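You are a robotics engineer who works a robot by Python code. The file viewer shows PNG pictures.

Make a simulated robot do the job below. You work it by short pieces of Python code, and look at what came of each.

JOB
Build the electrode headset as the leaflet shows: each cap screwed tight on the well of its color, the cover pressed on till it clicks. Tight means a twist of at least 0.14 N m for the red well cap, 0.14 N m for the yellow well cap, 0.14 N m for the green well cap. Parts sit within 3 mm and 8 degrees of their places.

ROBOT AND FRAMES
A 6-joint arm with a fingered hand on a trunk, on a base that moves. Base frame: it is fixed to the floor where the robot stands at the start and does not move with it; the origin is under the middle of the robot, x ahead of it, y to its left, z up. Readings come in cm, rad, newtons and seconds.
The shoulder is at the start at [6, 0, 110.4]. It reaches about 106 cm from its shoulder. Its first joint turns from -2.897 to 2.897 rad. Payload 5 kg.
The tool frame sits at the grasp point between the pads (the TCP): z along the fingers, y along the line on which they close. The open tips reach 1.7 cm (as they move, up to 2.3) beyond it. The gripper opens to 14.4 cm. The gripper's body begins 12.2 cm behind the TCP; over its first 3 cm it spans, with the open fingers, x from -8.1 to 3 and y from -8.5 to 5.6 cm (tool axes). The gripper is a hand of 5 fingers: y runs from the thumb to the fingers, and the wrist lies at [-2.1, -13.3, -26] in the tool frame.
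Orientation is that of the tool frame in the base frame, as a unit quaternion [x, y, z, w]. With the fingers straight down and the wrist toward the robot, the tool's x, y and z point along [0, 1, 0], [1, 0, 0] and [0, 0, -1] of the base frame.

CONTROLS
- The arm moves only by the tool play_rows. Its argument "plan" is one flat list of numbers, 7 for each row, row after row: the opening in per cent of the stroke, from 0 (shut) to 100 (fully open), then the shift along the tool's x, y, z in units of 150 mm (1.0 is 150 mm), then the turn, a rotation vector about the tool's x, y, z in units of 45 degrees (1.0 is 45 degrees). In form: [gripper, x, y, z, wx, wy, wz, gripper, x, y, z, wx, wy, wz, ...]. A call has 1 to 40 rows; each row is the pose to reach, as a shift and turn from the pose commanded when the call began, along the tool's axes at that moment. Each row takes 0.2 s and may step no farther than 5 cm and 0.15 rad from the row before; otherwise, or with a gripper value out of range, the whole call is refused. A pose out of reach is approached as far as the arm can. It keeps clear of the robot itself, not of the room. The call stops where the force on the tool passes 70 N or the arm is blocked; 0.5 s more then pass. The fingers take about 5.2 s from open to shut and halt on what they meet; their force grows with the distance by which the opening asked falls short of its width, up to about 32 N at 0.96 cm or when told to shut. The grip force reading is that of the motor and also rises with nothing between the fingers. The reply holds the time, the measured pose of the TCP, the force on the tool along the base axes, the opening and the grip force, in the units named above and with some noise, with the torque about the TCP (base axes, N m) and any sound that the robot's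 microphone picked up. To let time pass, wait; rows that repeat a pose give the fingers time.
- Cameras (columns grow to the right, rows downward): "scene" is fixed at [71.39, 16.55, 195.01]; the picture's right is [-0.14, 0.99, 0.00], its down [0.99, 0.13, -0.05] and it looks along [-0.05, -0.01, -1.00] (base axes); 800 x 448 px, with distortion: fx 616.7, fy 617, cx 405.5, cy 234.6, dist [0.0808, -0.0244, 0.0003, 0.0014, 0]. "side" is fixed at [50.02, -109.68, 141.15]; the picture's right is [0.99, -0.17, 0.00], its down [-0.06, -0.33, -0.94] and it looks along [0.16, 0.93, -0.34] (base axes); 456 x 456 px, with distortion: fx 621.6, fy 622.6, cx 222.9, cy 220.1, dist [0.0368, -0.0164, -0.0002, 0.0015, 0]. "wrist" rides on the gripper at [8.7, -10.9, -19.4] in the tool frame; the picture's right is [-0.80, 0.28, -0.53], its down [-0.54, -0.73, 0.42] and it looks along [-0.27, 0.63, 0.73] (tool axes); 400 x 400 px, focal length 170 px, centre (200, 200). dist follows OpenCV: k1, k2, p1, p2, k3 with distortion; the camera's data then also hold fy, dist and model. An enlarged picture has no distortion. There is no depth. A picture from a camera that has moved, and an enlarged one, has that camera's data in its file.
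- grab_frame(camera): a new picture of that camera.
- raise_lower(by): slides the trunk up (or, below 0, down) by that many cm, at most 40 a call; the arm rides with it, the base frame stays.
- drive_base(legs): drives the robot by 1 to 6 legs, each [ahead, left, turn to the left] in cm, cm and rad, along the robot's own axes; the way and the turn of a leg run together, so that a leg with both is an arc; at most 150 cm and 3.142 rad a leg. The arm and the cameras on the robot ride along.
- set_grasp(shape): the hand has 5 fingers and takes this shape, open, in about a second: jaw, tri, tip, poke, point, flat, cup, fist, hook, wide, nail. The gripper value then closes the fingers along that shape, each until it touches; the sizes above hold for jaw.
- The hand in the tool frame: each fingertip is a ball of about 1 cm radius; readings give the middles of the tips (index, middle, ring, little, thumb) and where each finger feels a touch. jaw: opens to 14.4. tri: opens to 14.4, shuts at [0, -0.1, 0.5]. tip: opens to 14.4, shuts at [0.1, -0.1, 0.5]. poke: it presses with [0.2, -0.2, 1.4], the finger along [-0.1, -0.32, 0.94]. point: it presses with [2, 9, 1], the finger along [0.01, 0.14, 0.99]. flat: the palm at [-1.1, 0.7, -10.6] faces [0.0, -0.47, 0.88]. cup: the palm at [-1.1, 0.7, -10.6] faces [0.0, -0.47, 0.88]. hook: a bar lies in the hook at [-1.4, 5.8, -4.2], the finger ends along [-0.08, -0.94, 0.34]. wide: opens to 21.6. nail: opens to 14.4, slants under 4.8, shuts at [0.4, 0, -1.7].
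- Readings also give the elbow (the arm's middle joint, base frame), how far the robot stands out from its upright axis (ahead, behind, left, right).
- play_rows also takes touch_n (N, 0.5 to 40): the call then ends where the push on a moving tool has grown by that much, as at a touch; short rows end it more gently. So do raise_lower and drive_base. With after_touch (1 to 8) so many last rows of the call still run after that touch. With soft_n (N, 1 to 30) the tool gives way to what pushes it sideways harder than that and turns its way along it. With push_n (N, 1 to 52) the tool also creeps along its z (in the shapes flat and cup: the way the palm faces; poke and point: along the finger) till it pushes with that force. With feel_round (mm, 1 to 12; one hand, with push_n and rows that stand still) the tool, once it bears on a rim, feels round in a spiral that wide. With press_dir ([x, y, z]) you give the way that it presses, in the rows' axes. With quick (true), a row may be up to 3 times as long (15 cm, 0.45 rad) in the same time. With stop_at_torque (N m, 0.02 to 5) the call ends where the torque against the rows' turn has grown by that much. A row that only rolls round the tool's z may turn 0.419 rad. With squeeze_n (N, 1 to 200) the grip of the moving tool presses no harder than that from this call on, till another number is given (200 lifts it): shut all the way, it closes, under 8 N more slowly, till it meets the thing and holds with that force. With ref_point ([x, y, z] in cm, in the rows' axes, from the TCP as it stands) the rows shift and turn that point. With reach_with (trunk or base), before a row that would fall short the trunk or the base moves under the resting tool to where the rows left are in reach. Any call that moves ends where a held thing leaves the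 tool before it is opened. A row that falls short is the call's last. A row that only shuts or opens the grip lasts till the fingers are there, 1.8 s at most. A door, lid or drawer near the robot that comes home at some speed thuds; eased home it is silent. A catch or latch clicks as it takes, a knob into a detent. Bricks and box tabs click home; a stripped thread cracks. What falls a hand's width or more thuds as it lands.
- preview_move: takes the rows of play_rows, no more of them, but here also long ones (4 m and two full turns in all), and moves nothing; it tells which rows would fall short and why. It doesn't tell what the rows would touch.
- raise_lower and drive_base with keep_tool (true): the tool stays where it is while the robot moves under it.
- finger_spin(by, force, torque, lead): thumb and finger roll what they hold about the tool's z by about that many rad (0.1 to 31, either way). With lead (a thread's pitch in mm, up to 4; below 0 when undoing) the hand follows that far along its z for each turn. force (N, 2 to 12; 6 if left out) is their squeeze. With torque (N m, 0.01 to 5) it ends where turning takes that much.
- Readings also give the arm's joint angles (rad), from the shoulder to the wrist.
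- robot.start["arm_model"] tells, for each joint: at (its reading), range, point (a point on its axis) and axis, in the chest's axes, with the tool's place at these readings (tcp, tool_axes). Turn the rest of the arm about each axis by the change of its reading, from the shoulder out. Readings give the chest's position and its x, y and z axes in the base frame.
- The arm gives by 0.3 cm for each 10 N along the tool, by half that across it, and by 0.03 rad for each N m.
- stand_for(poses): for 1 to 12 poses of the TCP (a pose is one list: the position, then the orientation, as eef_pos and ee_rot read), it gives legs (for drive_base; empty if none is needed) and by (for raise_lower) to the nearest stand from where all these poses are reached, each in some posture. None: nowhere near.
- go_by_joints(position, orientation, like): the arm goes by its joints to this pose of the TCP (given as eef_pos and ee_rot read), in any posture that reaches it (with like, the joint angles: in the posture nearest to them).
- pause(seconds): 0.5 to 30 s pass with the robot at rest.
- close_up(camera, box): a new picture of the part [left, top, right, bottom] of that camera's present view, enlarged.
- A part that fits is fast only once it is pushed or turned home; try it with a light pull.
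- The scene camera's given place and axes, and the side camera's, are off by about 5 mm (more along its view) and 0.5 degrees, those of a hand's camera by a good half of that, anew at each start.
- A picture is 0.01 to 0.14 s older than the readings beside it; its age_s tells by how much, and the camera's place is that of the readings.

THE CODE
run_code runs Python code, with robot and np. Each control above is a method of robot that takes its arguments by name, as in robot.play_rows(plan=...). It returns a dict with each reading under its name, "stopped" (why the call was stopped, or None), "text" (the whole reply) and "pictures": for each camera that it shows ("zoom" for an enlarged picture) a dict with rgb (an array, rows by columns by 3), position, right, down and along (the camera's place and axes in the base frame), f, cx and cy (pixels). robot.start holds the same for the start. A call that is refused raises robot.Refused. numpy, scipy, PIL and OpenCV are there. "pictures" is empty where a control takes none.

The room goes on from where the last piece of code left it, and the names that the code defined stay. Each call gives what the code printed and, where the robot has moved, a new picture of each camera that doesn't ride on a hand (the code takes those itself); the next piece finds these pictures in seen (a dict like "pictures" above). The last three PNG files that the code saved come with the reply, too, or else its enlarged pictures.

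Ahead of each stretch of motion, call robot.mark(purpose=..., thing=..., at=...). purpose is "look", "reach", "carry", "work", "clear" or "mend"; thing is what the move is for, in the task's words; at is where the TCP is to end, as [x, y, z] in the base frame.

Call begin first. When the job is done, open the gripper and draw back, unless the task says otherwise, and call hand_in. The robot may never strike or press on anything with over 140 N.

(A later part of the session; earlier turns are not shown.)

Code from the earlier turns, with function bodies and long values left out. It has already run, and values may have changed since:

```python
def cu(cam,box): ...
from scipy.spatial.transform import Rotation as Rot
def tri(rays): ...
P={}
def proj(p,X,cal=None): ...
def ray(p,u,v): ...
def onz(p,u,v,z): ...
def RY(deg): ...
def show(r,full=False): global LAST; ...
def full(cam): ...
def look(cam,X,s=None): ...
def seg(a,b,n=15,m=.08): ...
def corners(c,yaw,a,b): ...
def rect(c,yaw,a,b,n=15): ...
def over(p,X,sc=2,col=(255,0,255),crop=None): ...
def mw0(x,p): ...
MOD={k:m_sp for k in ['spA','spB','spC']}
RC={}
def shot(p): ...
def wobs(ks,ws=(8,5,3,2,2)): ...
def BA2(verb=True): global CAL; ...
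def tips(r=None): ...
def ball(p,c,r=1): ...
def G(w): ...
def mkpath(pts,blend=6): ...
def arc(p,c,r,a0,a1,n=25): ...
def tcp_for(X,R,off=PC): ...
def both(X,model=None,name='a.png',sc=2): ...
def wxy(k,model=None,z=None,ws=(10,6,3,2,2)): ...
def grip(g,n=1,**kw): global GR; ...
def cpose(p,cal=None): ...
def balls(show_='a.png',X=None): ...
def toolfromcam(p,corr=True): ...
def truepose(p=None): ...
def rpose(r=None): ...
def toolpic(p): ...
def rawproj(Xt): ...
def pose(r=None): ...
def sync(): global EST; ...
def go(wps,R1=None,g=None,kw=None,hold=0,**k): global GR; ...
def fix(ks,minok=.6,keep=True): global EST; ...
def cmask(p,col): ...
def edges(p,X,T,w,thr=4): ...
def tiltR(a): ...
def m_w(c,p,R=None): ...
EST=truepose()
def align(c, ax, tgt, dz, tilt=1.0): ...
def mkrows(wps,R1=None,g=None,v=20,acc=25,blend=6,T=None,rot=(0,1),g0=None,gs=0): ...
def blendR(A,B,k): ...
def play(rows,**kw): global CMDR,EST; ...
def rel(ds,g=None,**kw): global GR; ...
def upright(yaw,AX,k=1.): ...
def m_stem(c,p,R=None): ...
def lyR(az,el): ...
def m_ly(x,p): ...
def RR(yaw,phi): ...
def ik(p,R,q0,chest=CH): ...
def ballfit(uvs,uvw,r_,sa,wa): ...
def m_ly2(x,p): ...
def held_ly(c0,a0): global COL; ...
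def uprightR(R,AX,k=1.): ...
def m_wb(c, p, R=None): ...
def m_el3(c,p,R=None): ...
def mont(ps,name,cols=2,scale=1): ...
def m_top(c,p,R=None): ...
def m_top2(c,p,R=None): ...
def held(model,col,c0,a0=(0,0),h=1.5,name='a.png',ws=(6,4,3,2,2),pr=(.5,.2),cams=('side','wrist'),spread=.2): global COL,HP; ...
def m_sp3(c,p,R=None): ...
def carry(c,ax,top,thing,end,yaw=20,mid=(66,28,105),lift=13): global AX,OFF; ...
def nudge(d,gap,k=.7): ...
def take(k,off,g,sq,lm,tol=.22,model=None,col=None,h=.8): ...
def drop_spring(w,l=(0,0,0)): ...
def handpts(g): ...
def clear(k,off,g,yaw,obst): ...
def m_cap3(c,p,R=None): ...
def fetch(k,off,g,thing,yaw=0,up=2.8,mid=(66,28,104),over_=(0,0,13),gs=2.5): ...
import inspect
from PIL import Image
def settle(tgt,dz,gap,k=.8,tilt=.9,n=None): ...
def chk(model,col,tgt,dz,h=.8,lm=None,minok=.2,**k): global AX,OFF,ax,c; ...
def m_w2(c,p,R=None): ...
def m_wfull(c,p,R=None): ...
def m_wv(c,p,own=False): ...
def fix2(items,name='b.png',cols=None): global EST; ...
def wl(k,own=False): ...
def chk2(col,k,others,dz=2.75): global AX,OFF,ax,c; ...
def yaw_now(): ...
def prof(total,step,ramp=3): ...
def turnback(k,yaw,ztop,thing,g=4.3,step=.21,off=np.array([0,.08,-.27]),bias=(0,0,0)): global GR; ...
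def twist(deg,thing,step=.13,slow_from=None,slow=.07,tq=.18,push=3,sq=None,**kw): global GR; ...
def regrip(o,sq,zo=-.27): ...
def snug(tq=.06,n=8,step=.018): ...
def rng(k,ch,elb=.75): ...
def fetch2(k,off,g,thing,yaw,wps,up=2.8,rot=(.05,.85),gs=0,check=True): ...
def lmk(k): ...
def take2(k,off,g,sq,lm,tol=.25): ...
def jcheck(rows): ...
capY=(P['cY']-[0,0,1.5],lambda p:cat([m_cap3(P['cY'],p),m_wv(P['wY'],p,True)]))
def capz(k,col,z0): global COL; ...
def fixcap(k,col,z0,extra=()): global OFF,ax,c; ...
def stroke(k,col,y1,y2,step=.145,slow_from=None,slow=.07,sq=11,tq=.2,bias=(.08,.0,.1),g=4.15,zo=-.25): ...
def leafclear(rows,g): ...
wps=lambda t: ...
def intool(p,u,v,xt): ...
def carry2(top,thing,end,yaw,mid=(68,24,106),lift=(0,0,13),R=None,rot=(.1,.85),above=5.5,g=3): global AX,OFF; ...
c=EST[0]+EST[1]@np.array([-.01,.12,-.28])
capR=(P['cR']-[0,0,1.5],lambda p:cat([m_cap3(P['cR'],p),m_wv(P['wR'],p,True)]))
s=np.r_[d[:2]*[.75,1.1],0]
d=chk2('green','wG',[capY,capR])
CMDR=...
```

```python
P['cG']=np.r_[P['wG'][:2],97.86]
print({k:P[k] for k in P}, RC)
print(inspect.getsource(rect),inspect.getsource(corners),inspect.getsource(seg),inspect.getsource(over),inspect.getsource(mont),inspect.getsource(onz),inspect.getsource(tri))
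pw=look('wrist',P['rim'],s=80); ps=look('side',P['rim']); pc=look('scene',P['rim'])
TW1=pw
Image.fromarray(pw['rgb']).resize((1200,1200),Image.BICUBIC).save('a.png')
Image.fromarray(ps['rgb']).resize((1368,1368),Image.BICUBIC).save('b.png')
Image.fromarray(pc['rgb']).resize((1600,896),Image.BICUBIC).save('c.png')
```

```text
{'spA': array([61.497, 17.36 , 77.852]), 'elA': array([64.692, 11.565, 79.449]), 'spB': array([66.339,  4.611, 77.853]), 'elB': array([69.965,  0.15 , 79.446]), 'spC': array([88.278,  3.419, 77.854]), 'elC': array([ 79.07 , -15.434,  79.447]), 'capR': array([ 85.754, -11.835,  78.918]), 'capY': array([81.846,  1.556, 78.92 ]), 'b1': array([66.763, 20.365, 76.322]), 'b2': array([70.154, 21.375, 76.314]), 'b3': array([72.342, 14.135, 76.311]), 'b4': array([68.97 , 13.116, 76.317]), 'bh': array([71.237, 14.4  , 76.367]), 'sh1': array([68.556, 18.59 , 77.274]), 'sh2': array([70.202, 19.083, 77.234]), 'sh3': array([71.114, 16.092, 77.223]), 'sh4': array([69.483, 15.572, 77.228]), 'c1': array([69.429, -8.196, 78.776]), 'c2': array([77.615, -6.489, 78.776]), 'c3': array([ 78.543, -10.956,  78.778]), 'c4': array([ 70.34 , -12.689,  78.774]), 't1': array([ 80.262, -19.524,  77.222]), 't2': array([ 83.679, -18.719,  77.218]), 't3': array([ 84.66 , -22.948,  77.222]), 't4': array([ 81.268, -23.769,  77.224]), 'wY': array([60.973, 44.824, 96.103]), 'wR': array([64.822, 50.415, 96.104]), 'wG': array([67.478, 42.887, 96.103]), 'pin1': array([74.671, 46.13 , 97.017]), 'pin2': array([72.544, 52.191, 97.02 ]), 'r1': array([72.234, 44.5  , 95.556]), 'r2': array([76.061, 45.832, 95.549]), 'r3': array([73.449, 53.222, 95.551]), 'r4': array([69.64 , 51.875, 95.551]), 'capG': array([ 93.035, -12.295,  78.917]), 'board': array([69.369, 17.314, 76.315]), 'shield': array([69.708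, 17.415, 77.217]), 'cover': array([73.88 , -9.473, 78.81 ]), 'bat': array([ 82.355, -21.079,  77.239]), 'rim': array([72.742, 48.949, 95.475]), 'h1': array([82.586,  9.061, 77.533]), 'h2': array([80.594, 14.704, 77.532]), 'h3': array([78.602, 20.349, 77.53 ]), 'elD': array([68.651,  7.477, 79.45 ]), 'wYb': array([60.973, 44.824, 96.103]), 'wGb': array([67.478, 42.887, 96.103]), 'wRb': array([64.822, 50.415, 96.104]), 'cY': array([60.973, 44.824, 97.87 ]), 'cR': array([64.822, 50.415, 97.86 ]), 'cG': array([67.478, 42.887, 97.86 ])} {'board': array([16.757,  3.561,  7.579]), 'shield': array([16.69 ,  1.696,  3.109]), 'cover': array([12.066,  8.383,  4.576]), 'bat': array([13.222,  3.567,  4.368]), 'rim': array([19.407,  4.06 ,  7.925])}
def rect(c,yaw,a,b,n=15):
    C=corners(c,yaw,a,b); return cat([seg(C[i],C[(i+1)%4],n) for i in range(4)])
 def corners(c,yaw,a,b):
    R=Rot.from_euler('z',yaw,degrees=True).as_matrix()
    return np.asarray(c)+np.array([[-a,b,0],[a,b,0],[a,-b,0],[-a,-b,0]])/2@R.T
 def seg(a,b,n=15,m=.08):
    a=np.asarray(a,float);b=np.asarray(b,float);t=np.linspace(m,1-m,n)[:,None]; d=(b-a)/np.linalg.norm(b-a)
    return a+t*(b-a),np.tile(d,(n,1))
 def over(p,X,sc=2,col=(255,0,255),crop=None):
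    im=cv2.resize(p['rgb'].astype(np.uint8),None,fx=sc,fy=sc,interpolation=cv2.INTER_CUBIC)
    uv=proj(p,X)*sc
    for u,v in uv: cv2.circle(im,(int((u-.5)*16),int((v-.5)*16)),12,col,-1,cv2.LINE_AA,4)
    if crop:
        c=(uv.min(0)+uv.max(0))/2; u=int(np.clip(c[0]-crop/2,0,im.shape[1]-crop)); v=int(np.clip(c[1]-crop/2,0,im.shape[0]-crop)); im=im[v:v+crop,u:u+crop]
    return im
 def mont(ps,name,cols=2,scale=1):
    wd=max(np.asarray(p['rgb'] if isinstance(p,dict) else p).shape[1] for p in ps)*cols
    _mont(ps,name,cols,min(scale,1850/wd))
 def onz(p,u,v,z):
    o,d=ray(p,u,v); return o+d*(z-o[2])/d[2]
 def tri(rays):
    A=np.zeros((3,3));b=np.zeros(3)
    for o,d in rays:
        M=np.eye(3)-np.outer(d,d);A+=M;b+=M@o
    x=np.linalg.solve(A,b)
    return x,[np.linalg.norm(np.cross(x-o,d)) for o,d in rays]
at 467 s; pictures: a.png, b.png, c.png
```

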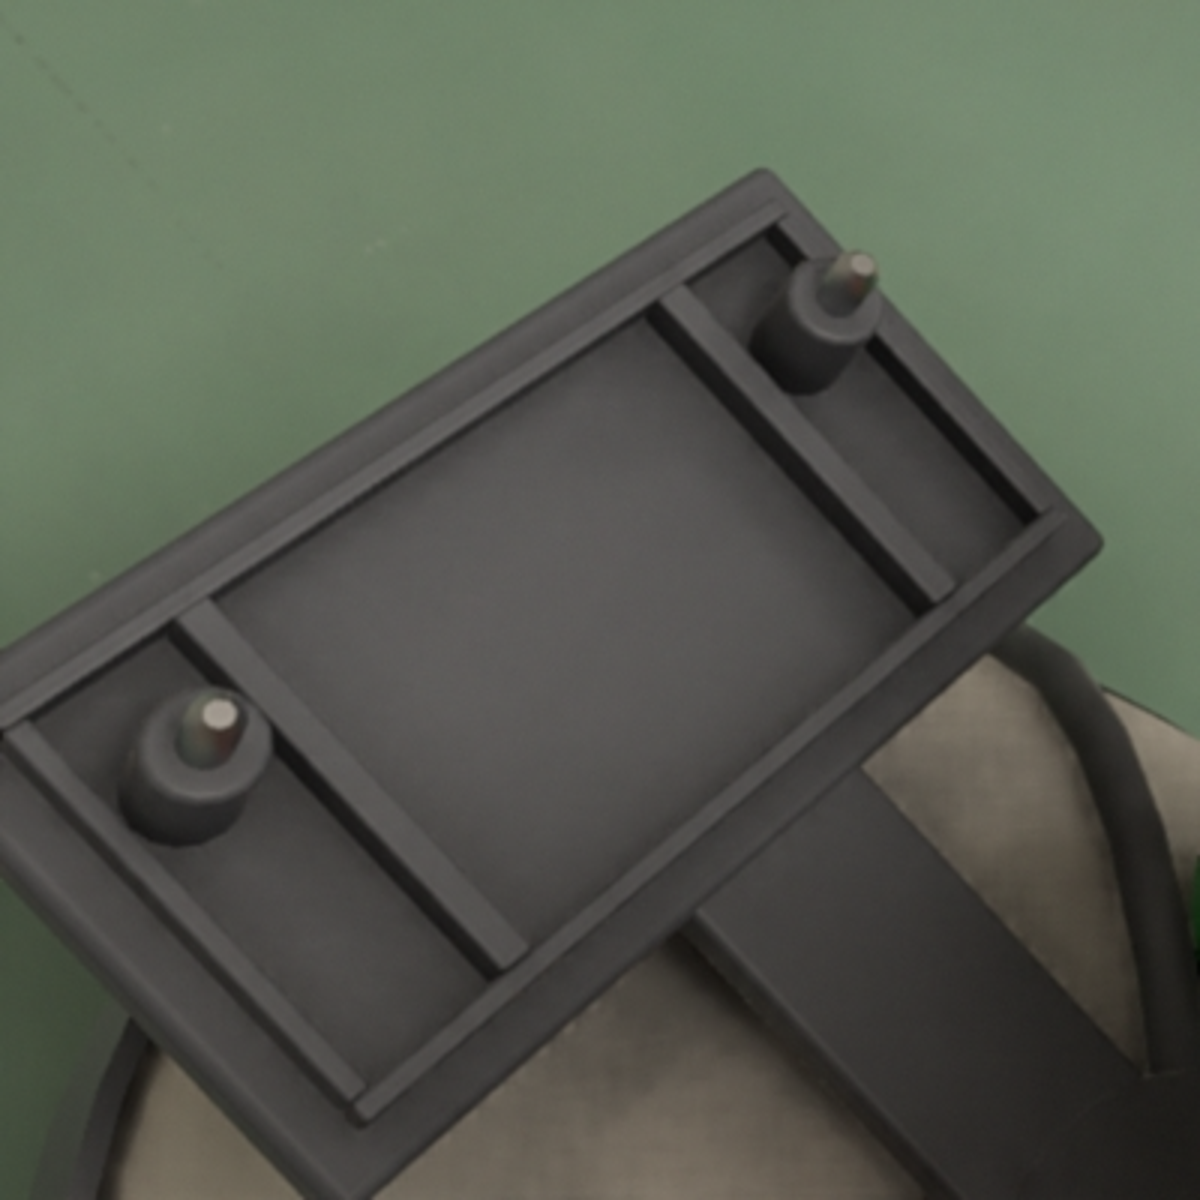

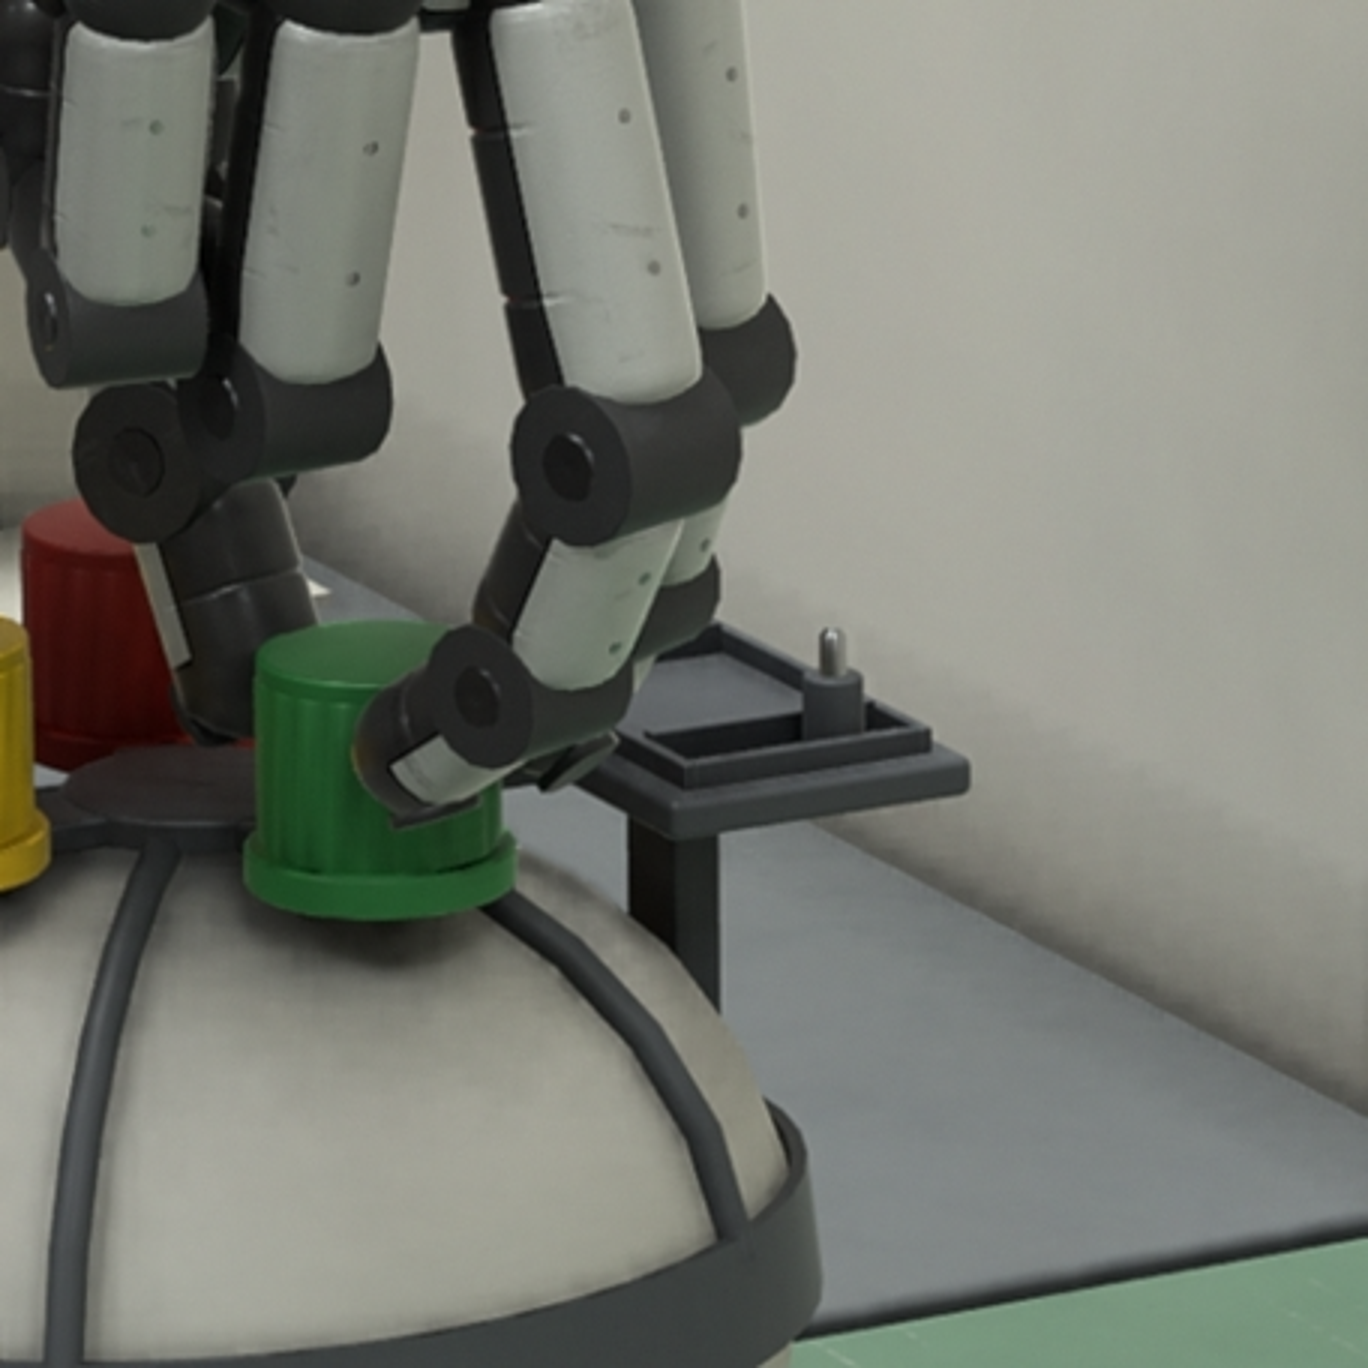

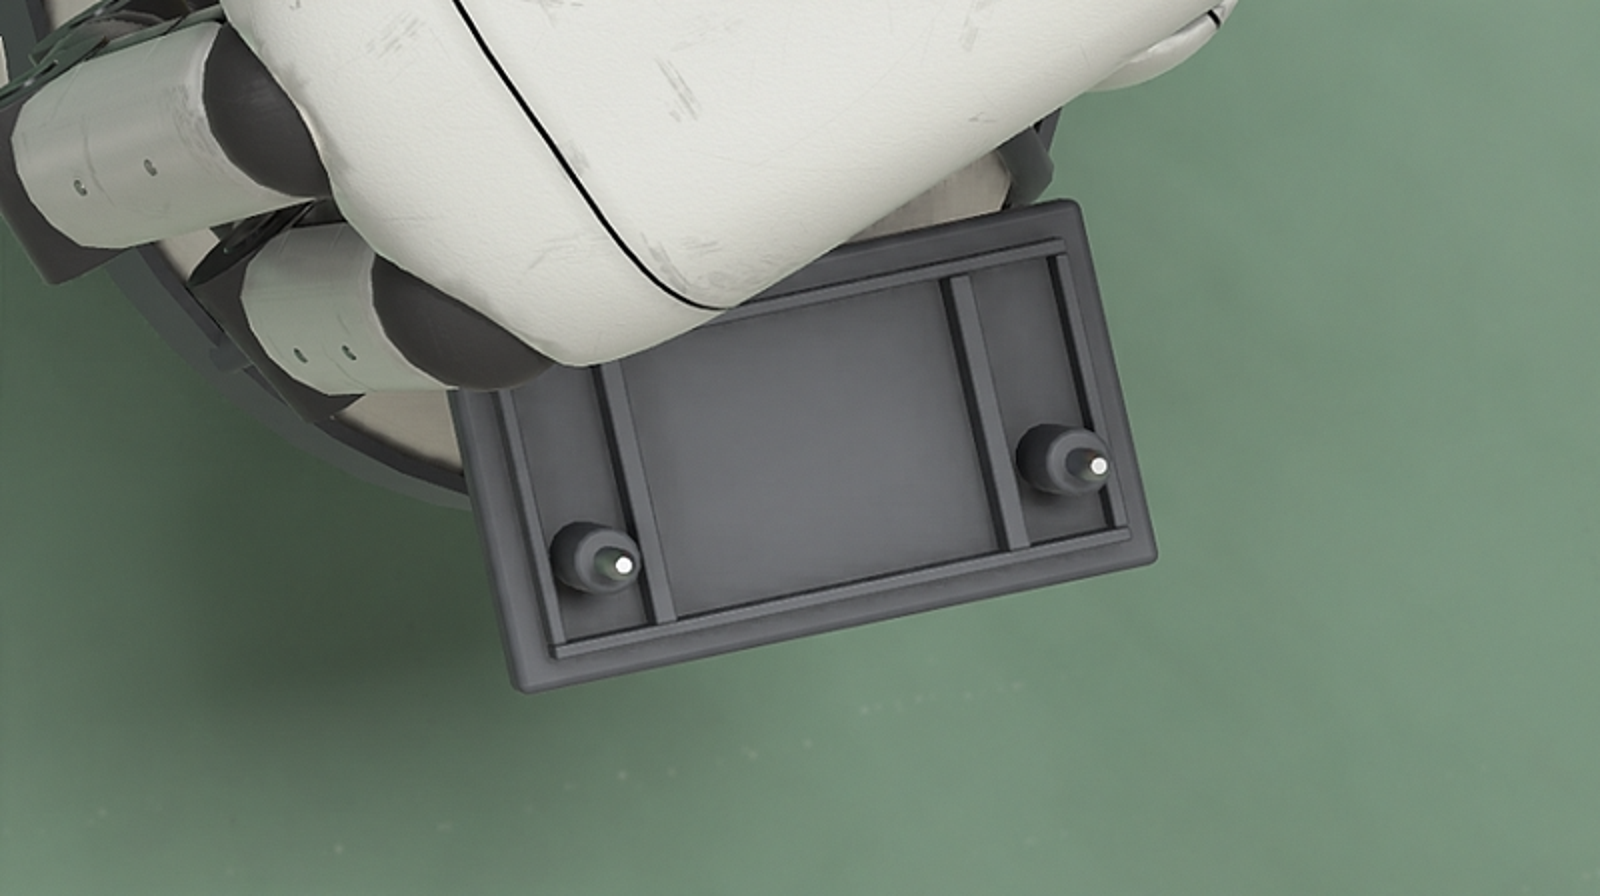

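```python
TW1b=look('wrist',P['rim'],s=100)
off=np.array([0,.08,.5]); t=tcp_for(P['bat'],RY(13.2),off); p0=EST[0].copy()
wps=lambda t:[p0+[0,0,7.5],(70,22,103),t+[-1,2,13]]
rows=mkrows([np.array(w,float) for w in wps(t)]+[t+[0,0,2.3]],RY(13.2),G(5),v=24,acc=28,blend=10,rot=(.1,.85)); o=jcheck(rows); lc=leafclear(rows,5); print(lc)
assert lc>1.5 and o['q6min']>.3
robot.mark(purpose='clear',thing='green well cap',at=(p0+[0,0,6]).tolist())
rel([[0,0,0]],G(4.2))
fetch2('bat',off,5.0,'battery',13.2,wps,up=2.3,rot=(.1,.85),gs=3)
fix2([lmk('bat'),lmk('cover')],name='b.png'); print('in tool',(P['bat']-EST[0])@EST[1])
both(P['bat']-[0,0,.5],lambda p:MOD['bat'](P['bat'],p));
```

```text
{'n': 21, 'q6min': np.float64(0.6), 'elbmin': np.float64(0.89), 'step': array([0.12, 0.15, 0.  , 0.22, 0.25, 0.21, 0.37]), 'err': np.float64(0.0)}
11.517878935920443
t 468.4 pos [67.58, 42.97, 97.61] rot [0.946, 0.324, -0.001, 0.001] F [0.7, 0.1, -0.3] T [-0.03, 0.03, 0.03] w 4.29 gf 0.0 stop None ['mean force: [-1.04, -0.13, -0.17]', "joints allow a turn about the tool's z of: [0.349, -3.316]"]
('bat', 'side', [-0.01, -0.0], 0.22, 0.98, True) ('bat', 'scene', [0.0, 0.01], 0.23, 1.0, True)
t 473.6 pos [82.33, -21.16, 80.06] rot [0.624, 0.782, 0.002, 0.0] F [0.0, 0.3, 0.4] T [-0.02, 0.04, 0.0] w 4.92 gf 0.1 stop None ["joints allow a turn about the tool's z of: [0.349, -1.222]"]
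fix2 score 62 true [ 82.218 -21.05   80.054] -plan [-0.059  0.047  0.015] -read [-0.112  0.11  -0.006] drot [0.009 1.538 1.216]
in tool [-0.067  0.123  2.815]
at 474 s; pictures: scene, side, b.png, a.png
```

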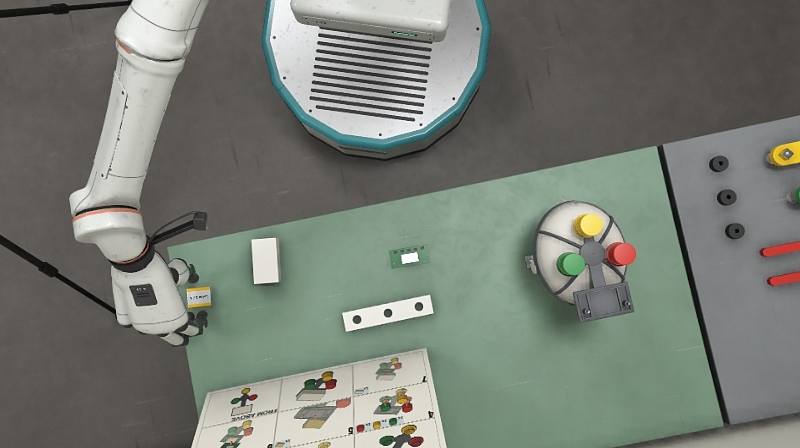

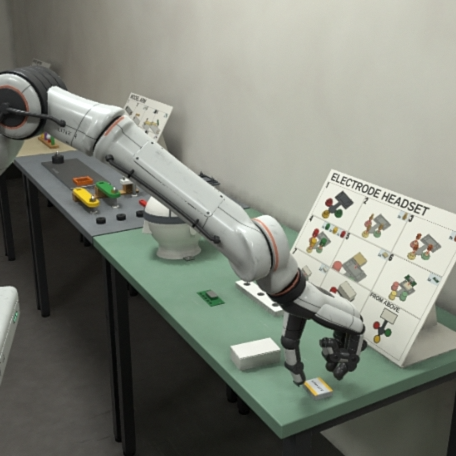

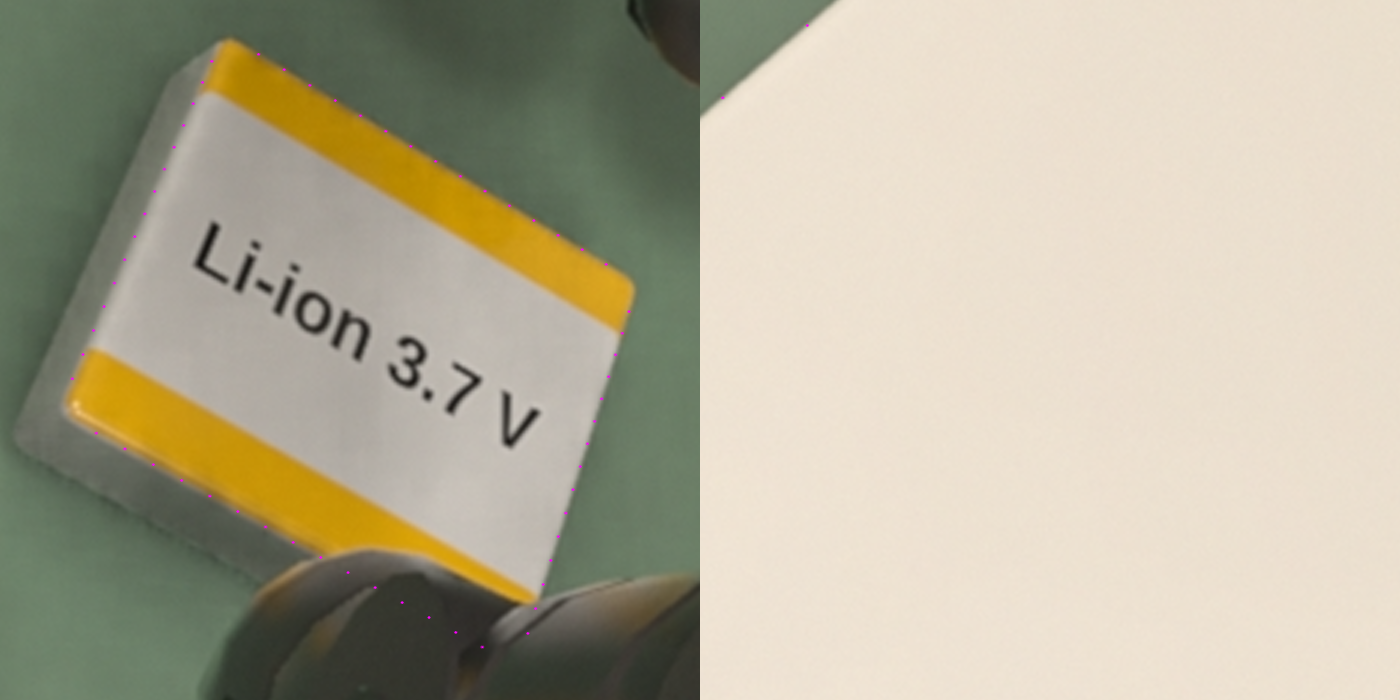

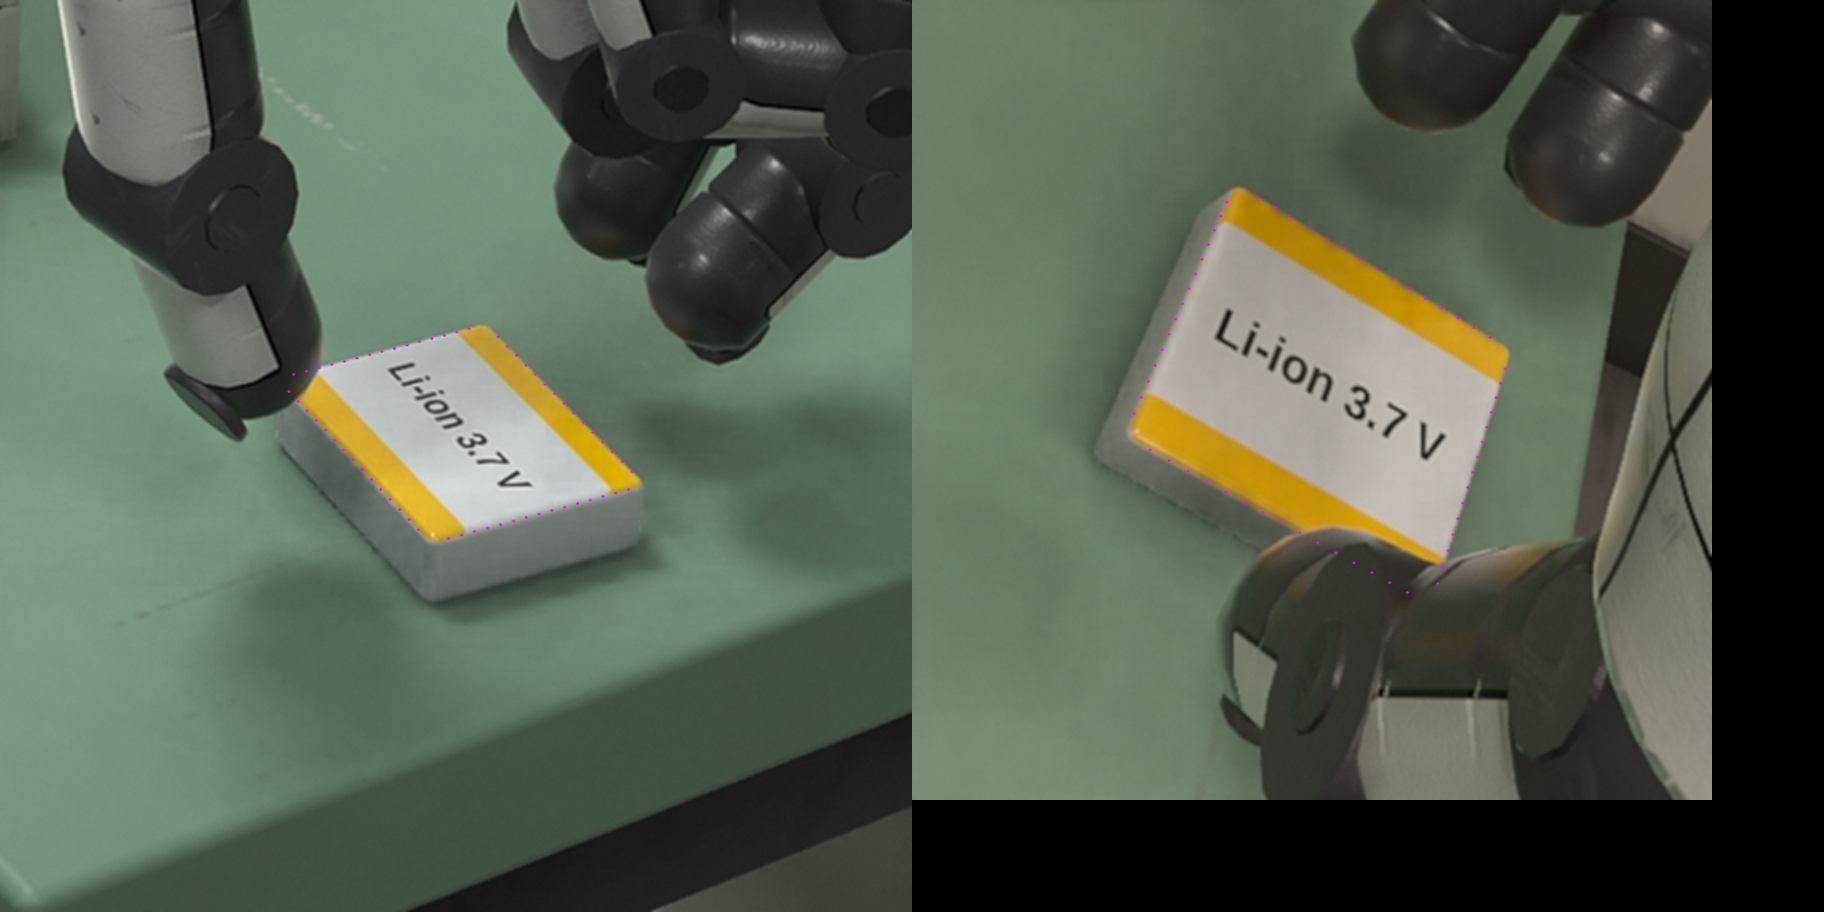

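```python
a=cu('side',[316,232,392,308]); b=cu('side',[366,250,442,326]); w=full('wrist')
mont([a,b],'a.png',2,2)
TS=look('side',P['rim']); TC=look('scene',P['rim'])
Image.fromarray(TS['rgb']).resize((1368,1368),Image.BICUBIC).save('b.png')
Image.fromarray(w['rgb']).resize((800,800),Image.BICUBIC).save('c.png')
```

```text
at 474 s; pictures: a.png, b.png, c.png
```

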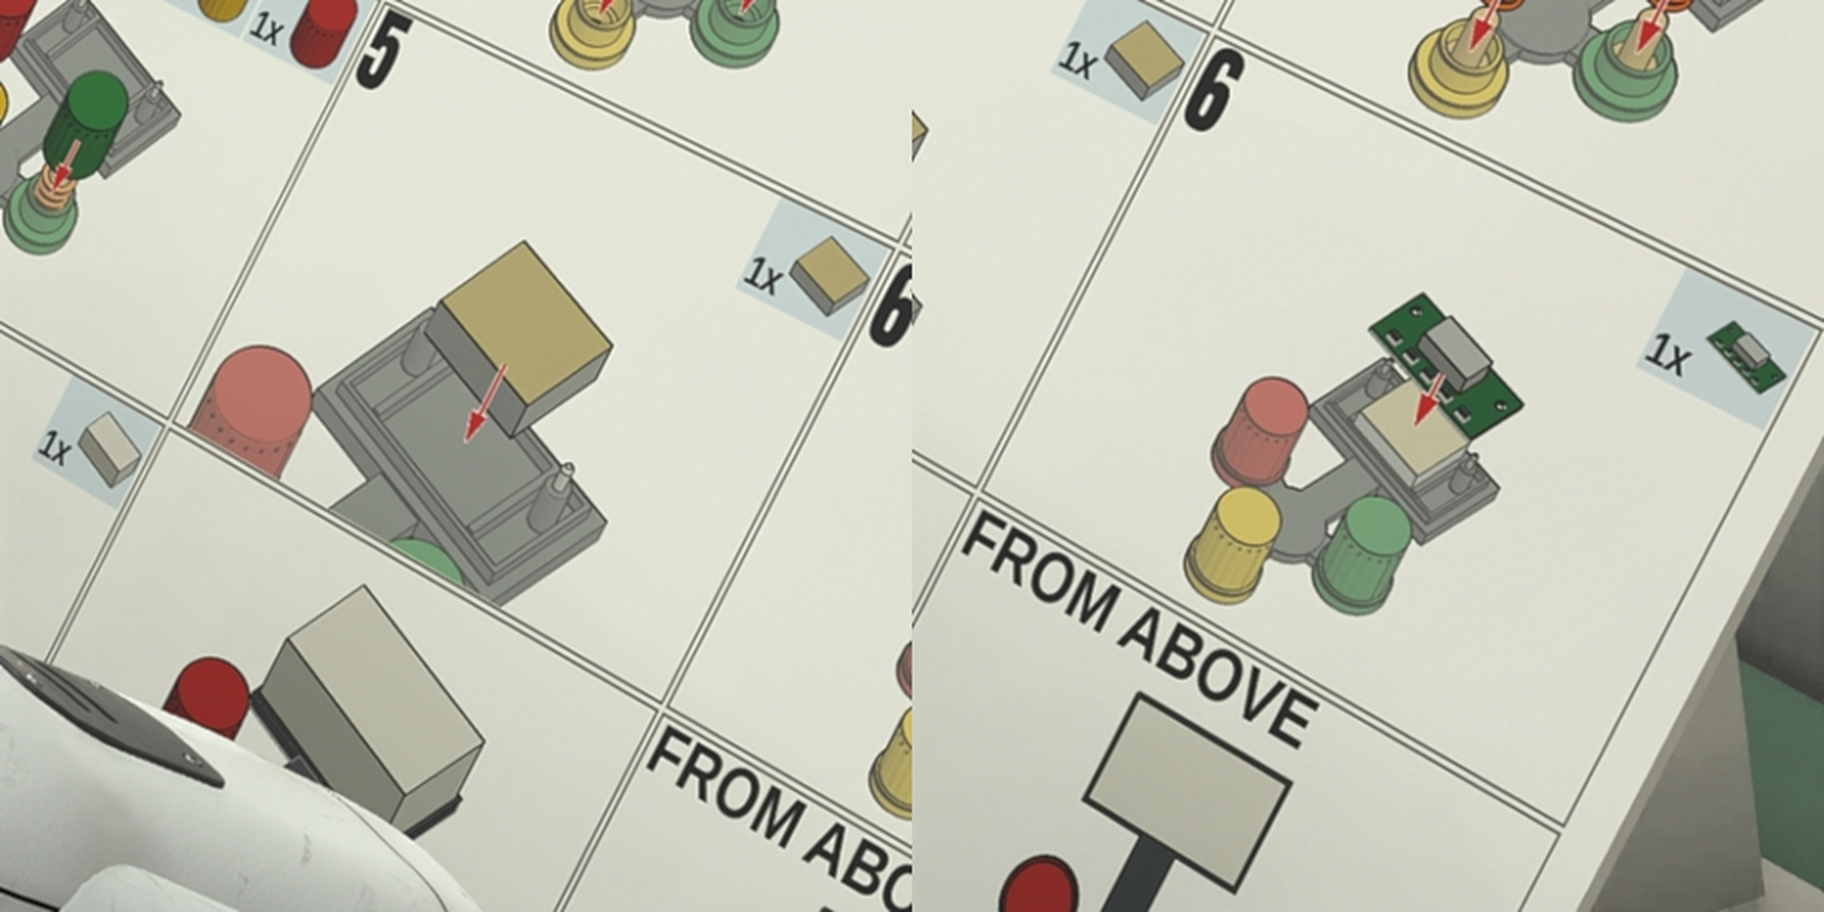

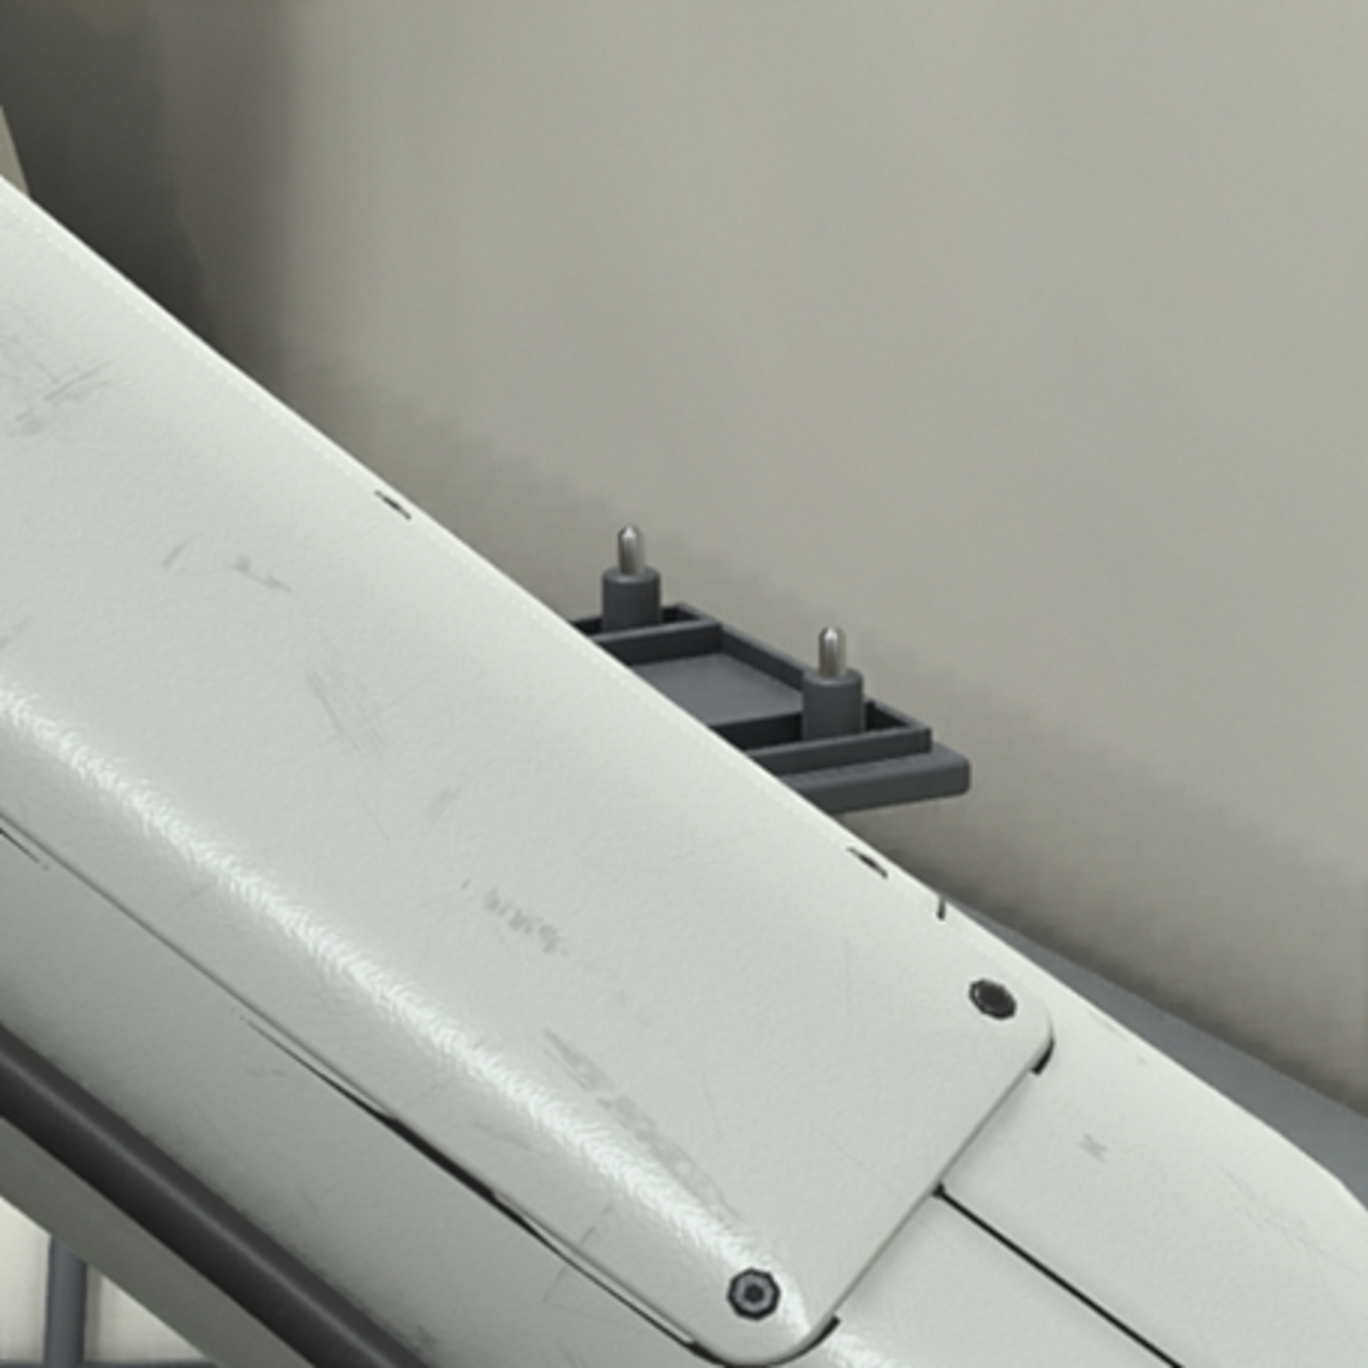

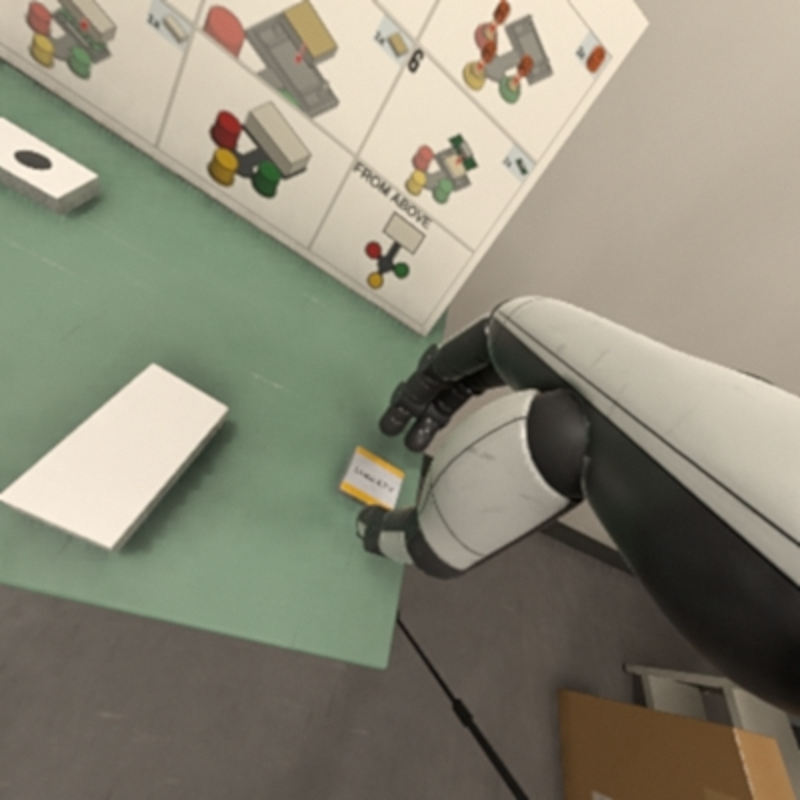

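```python
PIN1,e1=tri([ray(TS,831/3,628.5/3),ray(pc,623/2,565.5/2)]); PIN2,e2=tri([ray(TS,629/3,527.5/3),ray(pc,1099/2,466/2)])
print(PIN1,e1,PIN2,e2,np.linalg.norm(PIN1-PIN2),np.degrees(np.arctan2(*(PIN2-PIN1)[1::-1])))
Rz=lambda d:Rot.from_euler('z',d,degrees=True).as_matrix()
RT=Rz(RC['rim'][0]); loc=lambda X:(np.asarray(X)-P['rim'])@RT
print(loc(PIN1),loc(PIN2),'wrist',loc(onz(TW1,862/3,266/3,PIN1[2])),loc(onz(TW1,220/3,715/3,PIN2[2])))
def zon(p,X,v):
    from scipy.optimize import brentq
    return brentq(lambda z:proj(p,np.r_[X[:2],z])[1]-v,X[2]-4,X[2]+4)
print('post tops',zon(TS,PIN1,677/3),zon(TS,PIN2,573/3))
cr=corners(P['rim'],*RC['rim']); print(proj(ps,cr)*3,'rim corner bottom',zon(ps,cr[2],749/3),zon(ps,cr[3],787/3),'top',zon(ps,cr[2],729/3),zon(ps,cr[3],766/3))
for nm,u,v,z in [('rib2 in far',212,597,95.56),('rib2 in near',528,948,95.56),('rib2 out far',173,620,95.56),('rib1 in far',657,300,95.56),('rib1 in near',934,603,95.56),('rib1 out',682,283,95.56),('far wall in',440,457,95.475),('far wall out',440,438,95.475),('near wall in',720,790,95.475),('near wall out',720,813,95.475),('plate1',765,163,95.18),('plate2',1108,541,95.18),('plate3',338,1212,95.18),('rim c1',778,200,95.475),('rim c2',1066,514,95.475),('rim c3',362,1120,95.475)]:
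    print(nm,loc(onz(TW1,u/3,v/3,z)))
Image.fromarray(TC['rgb']).crop((200,80,620,380)).resize((1680,1200),Image.BICUBIC).save('a.png')
```

```text
[74.549 46.227 96.988] [np.float64(0.014398273168370217), np.float64(0.014398273168366671)] [72.422 52.261 96.989] [np.float64(0.011524747853581659), np.float64(0.011524747853600486)] 6.3981478187031655 109.41792159237536
[ 0.8   -3.168  1.512] [0.799 3.23  1.513] wrist [ 0.788 -3.133  1.512] [0.787 3.235 1.513]
post tops 96.25335678631674 96.28010461813831
[[441.383 637.584]
 [680.368 602.432]
 [932.099 730.097]
 [686.438 768.137]] rim corner bottom 95.18770063441485 95.19124649535102 top 95.49217894326677 95.50766004608487
rib2 in far [1.813 2.277 0.085]
rib2 in near [-1.838  2.334  0.085]
rib2 out far [1.831 2.599 0.085]
rib1 in far [ 1.831 -2.211  0.085]
rib1 in near [-1.834 -2.218  0.085]
rib1 out [ 1.834 -2.507  0.085]
far wall in [ 1.754  0.173 -0.   ]
far wall out [ 1.887  0.064 -0.   ]
near wall in [-1.866  0.34  -0.   ]
near wall out [-2.012  0.471 -0.   ]
plate1 [ 2.435 -4.22  -0.295]
plate2 [-2.452 -4.227 -0.295]
plate3 [-2.402  4.439 -0.295]
rim c1 [ 2.006 -3.873 -0.   ]
rim c2 [-1.997 -3.902 -0.   ]
rim c3 [-2.011  3.98  -0.   ]
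at 474 s; pictures: a.png
```

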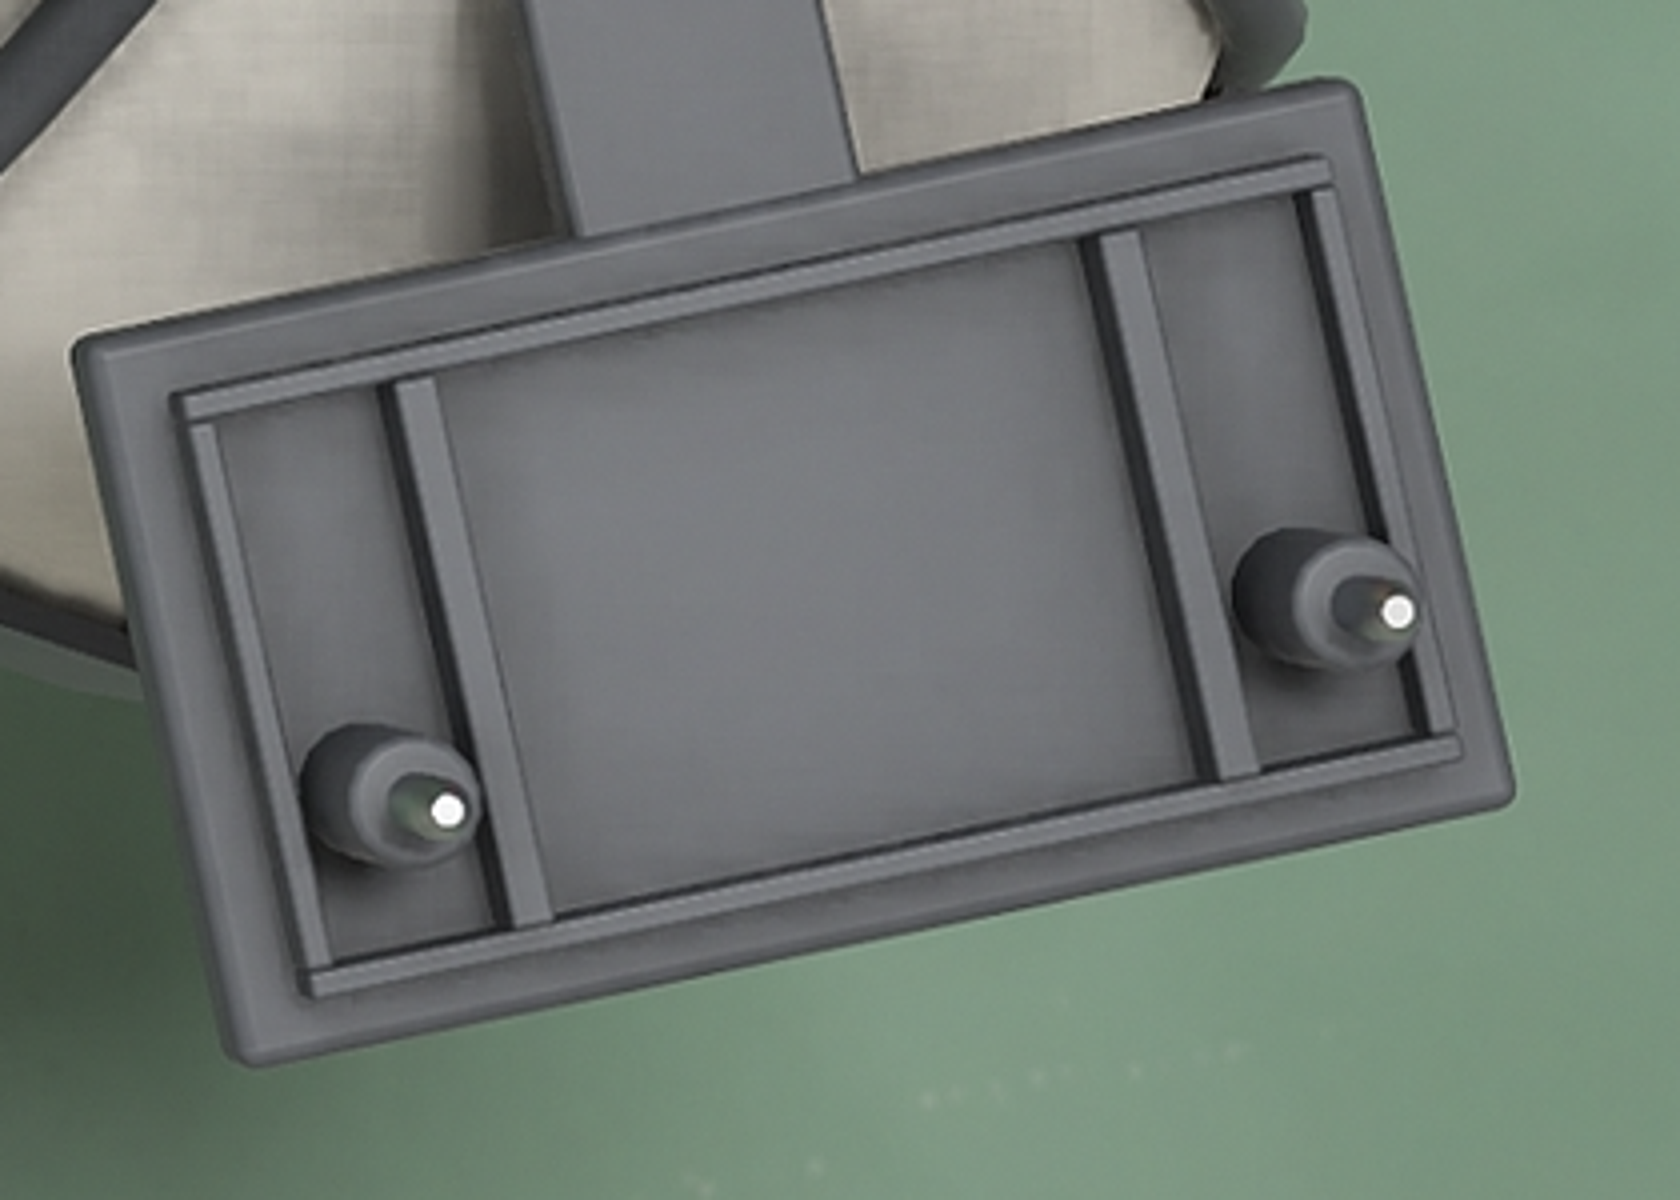

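```python
TRC=(PIN1+PIN2)/2-RT@[.8,0,0]; TRC[2]=95.19; print(TRC)
loc=lambda X:(np.asarray(X)-TRC)@RT
wld=lambda u,v,z:TRC+RT@np.array([u,v,z],float)
for nm,u,v,z in [('rib1a',434,377,.4),('rib1b',553,919,.4),('rib2a',1099,236,.4),('rib2b',1219,780,.4),('near',800,290,.3),('far',900,849,.3),('o1',183,397,.3),('o2',1328,157,.3),('o3',1462,754,.3),('o4',316,997,.3),('p1',1358,75,0),('p2',1520,805,0)]:
    print(nm,loc(onz(TC,200+u/4,80+v/4,95.19+z)))
d=tcp_for(P['bat'],EST[1],np.array([0,.08,.5]))-EST[0]; l=np.r_[d[:2]*.7,0]
zs=[.15,.5,.95,1.4,1.75,2.0,2.17,2.3,2.42,2.54,2.66,2.78]
r=rel([l*min(1,(i+1)/3)-[0,0,z] for i,z in enumerate(zs)],[G(5)]*3+[G(4.5)]*9,touch_n=2)
fix2([lmk('bat'),lmk('cover')],name=None); print('in tool',(P['bat']-EST[0])@EST[1],LAST['fingertips'])
both(P['bat']-[0,0,.5],lambda p:MOD['bat'](P['bat'],p));
```

```text
[72.731 48.978 95.19 ]
rib1a [-1.829 -2.282  0.4  ]
rib1b [ 1.838 -2.287  0.4  ]
rib2a [-1.846  2.262  0.4  ]
rib2b [1.838 2.252 0.4  ]
near [-1.889  0.262  0.3  ]
far [1.868 0.104 0.3  ]
o1 [-2.028 -3.922  0.3  ]
o2 [-2.039  3.905  0.3  ]
o3 [2.011 3.906 0.3  ]
o4 [ 2.037 -3.916  0.3  ]
p1 [-2.503  4.324  0.   ]
p2 [2.463 4.312 0.   ]
t 475.9 pos [82.12, -21.3, 77.68] rot [0.623, 0.782, 0.001, -0.001] F [0.4, -0.1, 0.8] T [-0.02, 0.03, 0.0] w 4.67 gf 0.1 stop stopped in row 9: the force on the tool changed by as much as was asked; the commanded pose now lies on the row's line, as far along as the tool got ['touch: [-, -, -, -, [0.49, -3.88, 1.66]]', "joints allow a turn about the tool's z of: [0.349, -1.222]", "stopped in row 9: the force on the tool changed by as much as was asked; the commanded pose now lies on the row's line, as far along as the tool got"]
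fix2 score 62 true [ 82.1   -21.009  77.724] -plan [-0.015  0.194  0.016] -read [-0.02   0.291  0.044] drot [ 1.213 -1.216 -0.539]
in tool [-0.127  0.233  0.484] [[1.18, 3.17, 0.59], [-1.22, 3.3, 0.52], [-3.41, -1.02, -7.78], [-5.19, -1.19, -8.86], [0.06, -3.24, 0.36]]
at 476 s; pictures: scene, side, a.png
```

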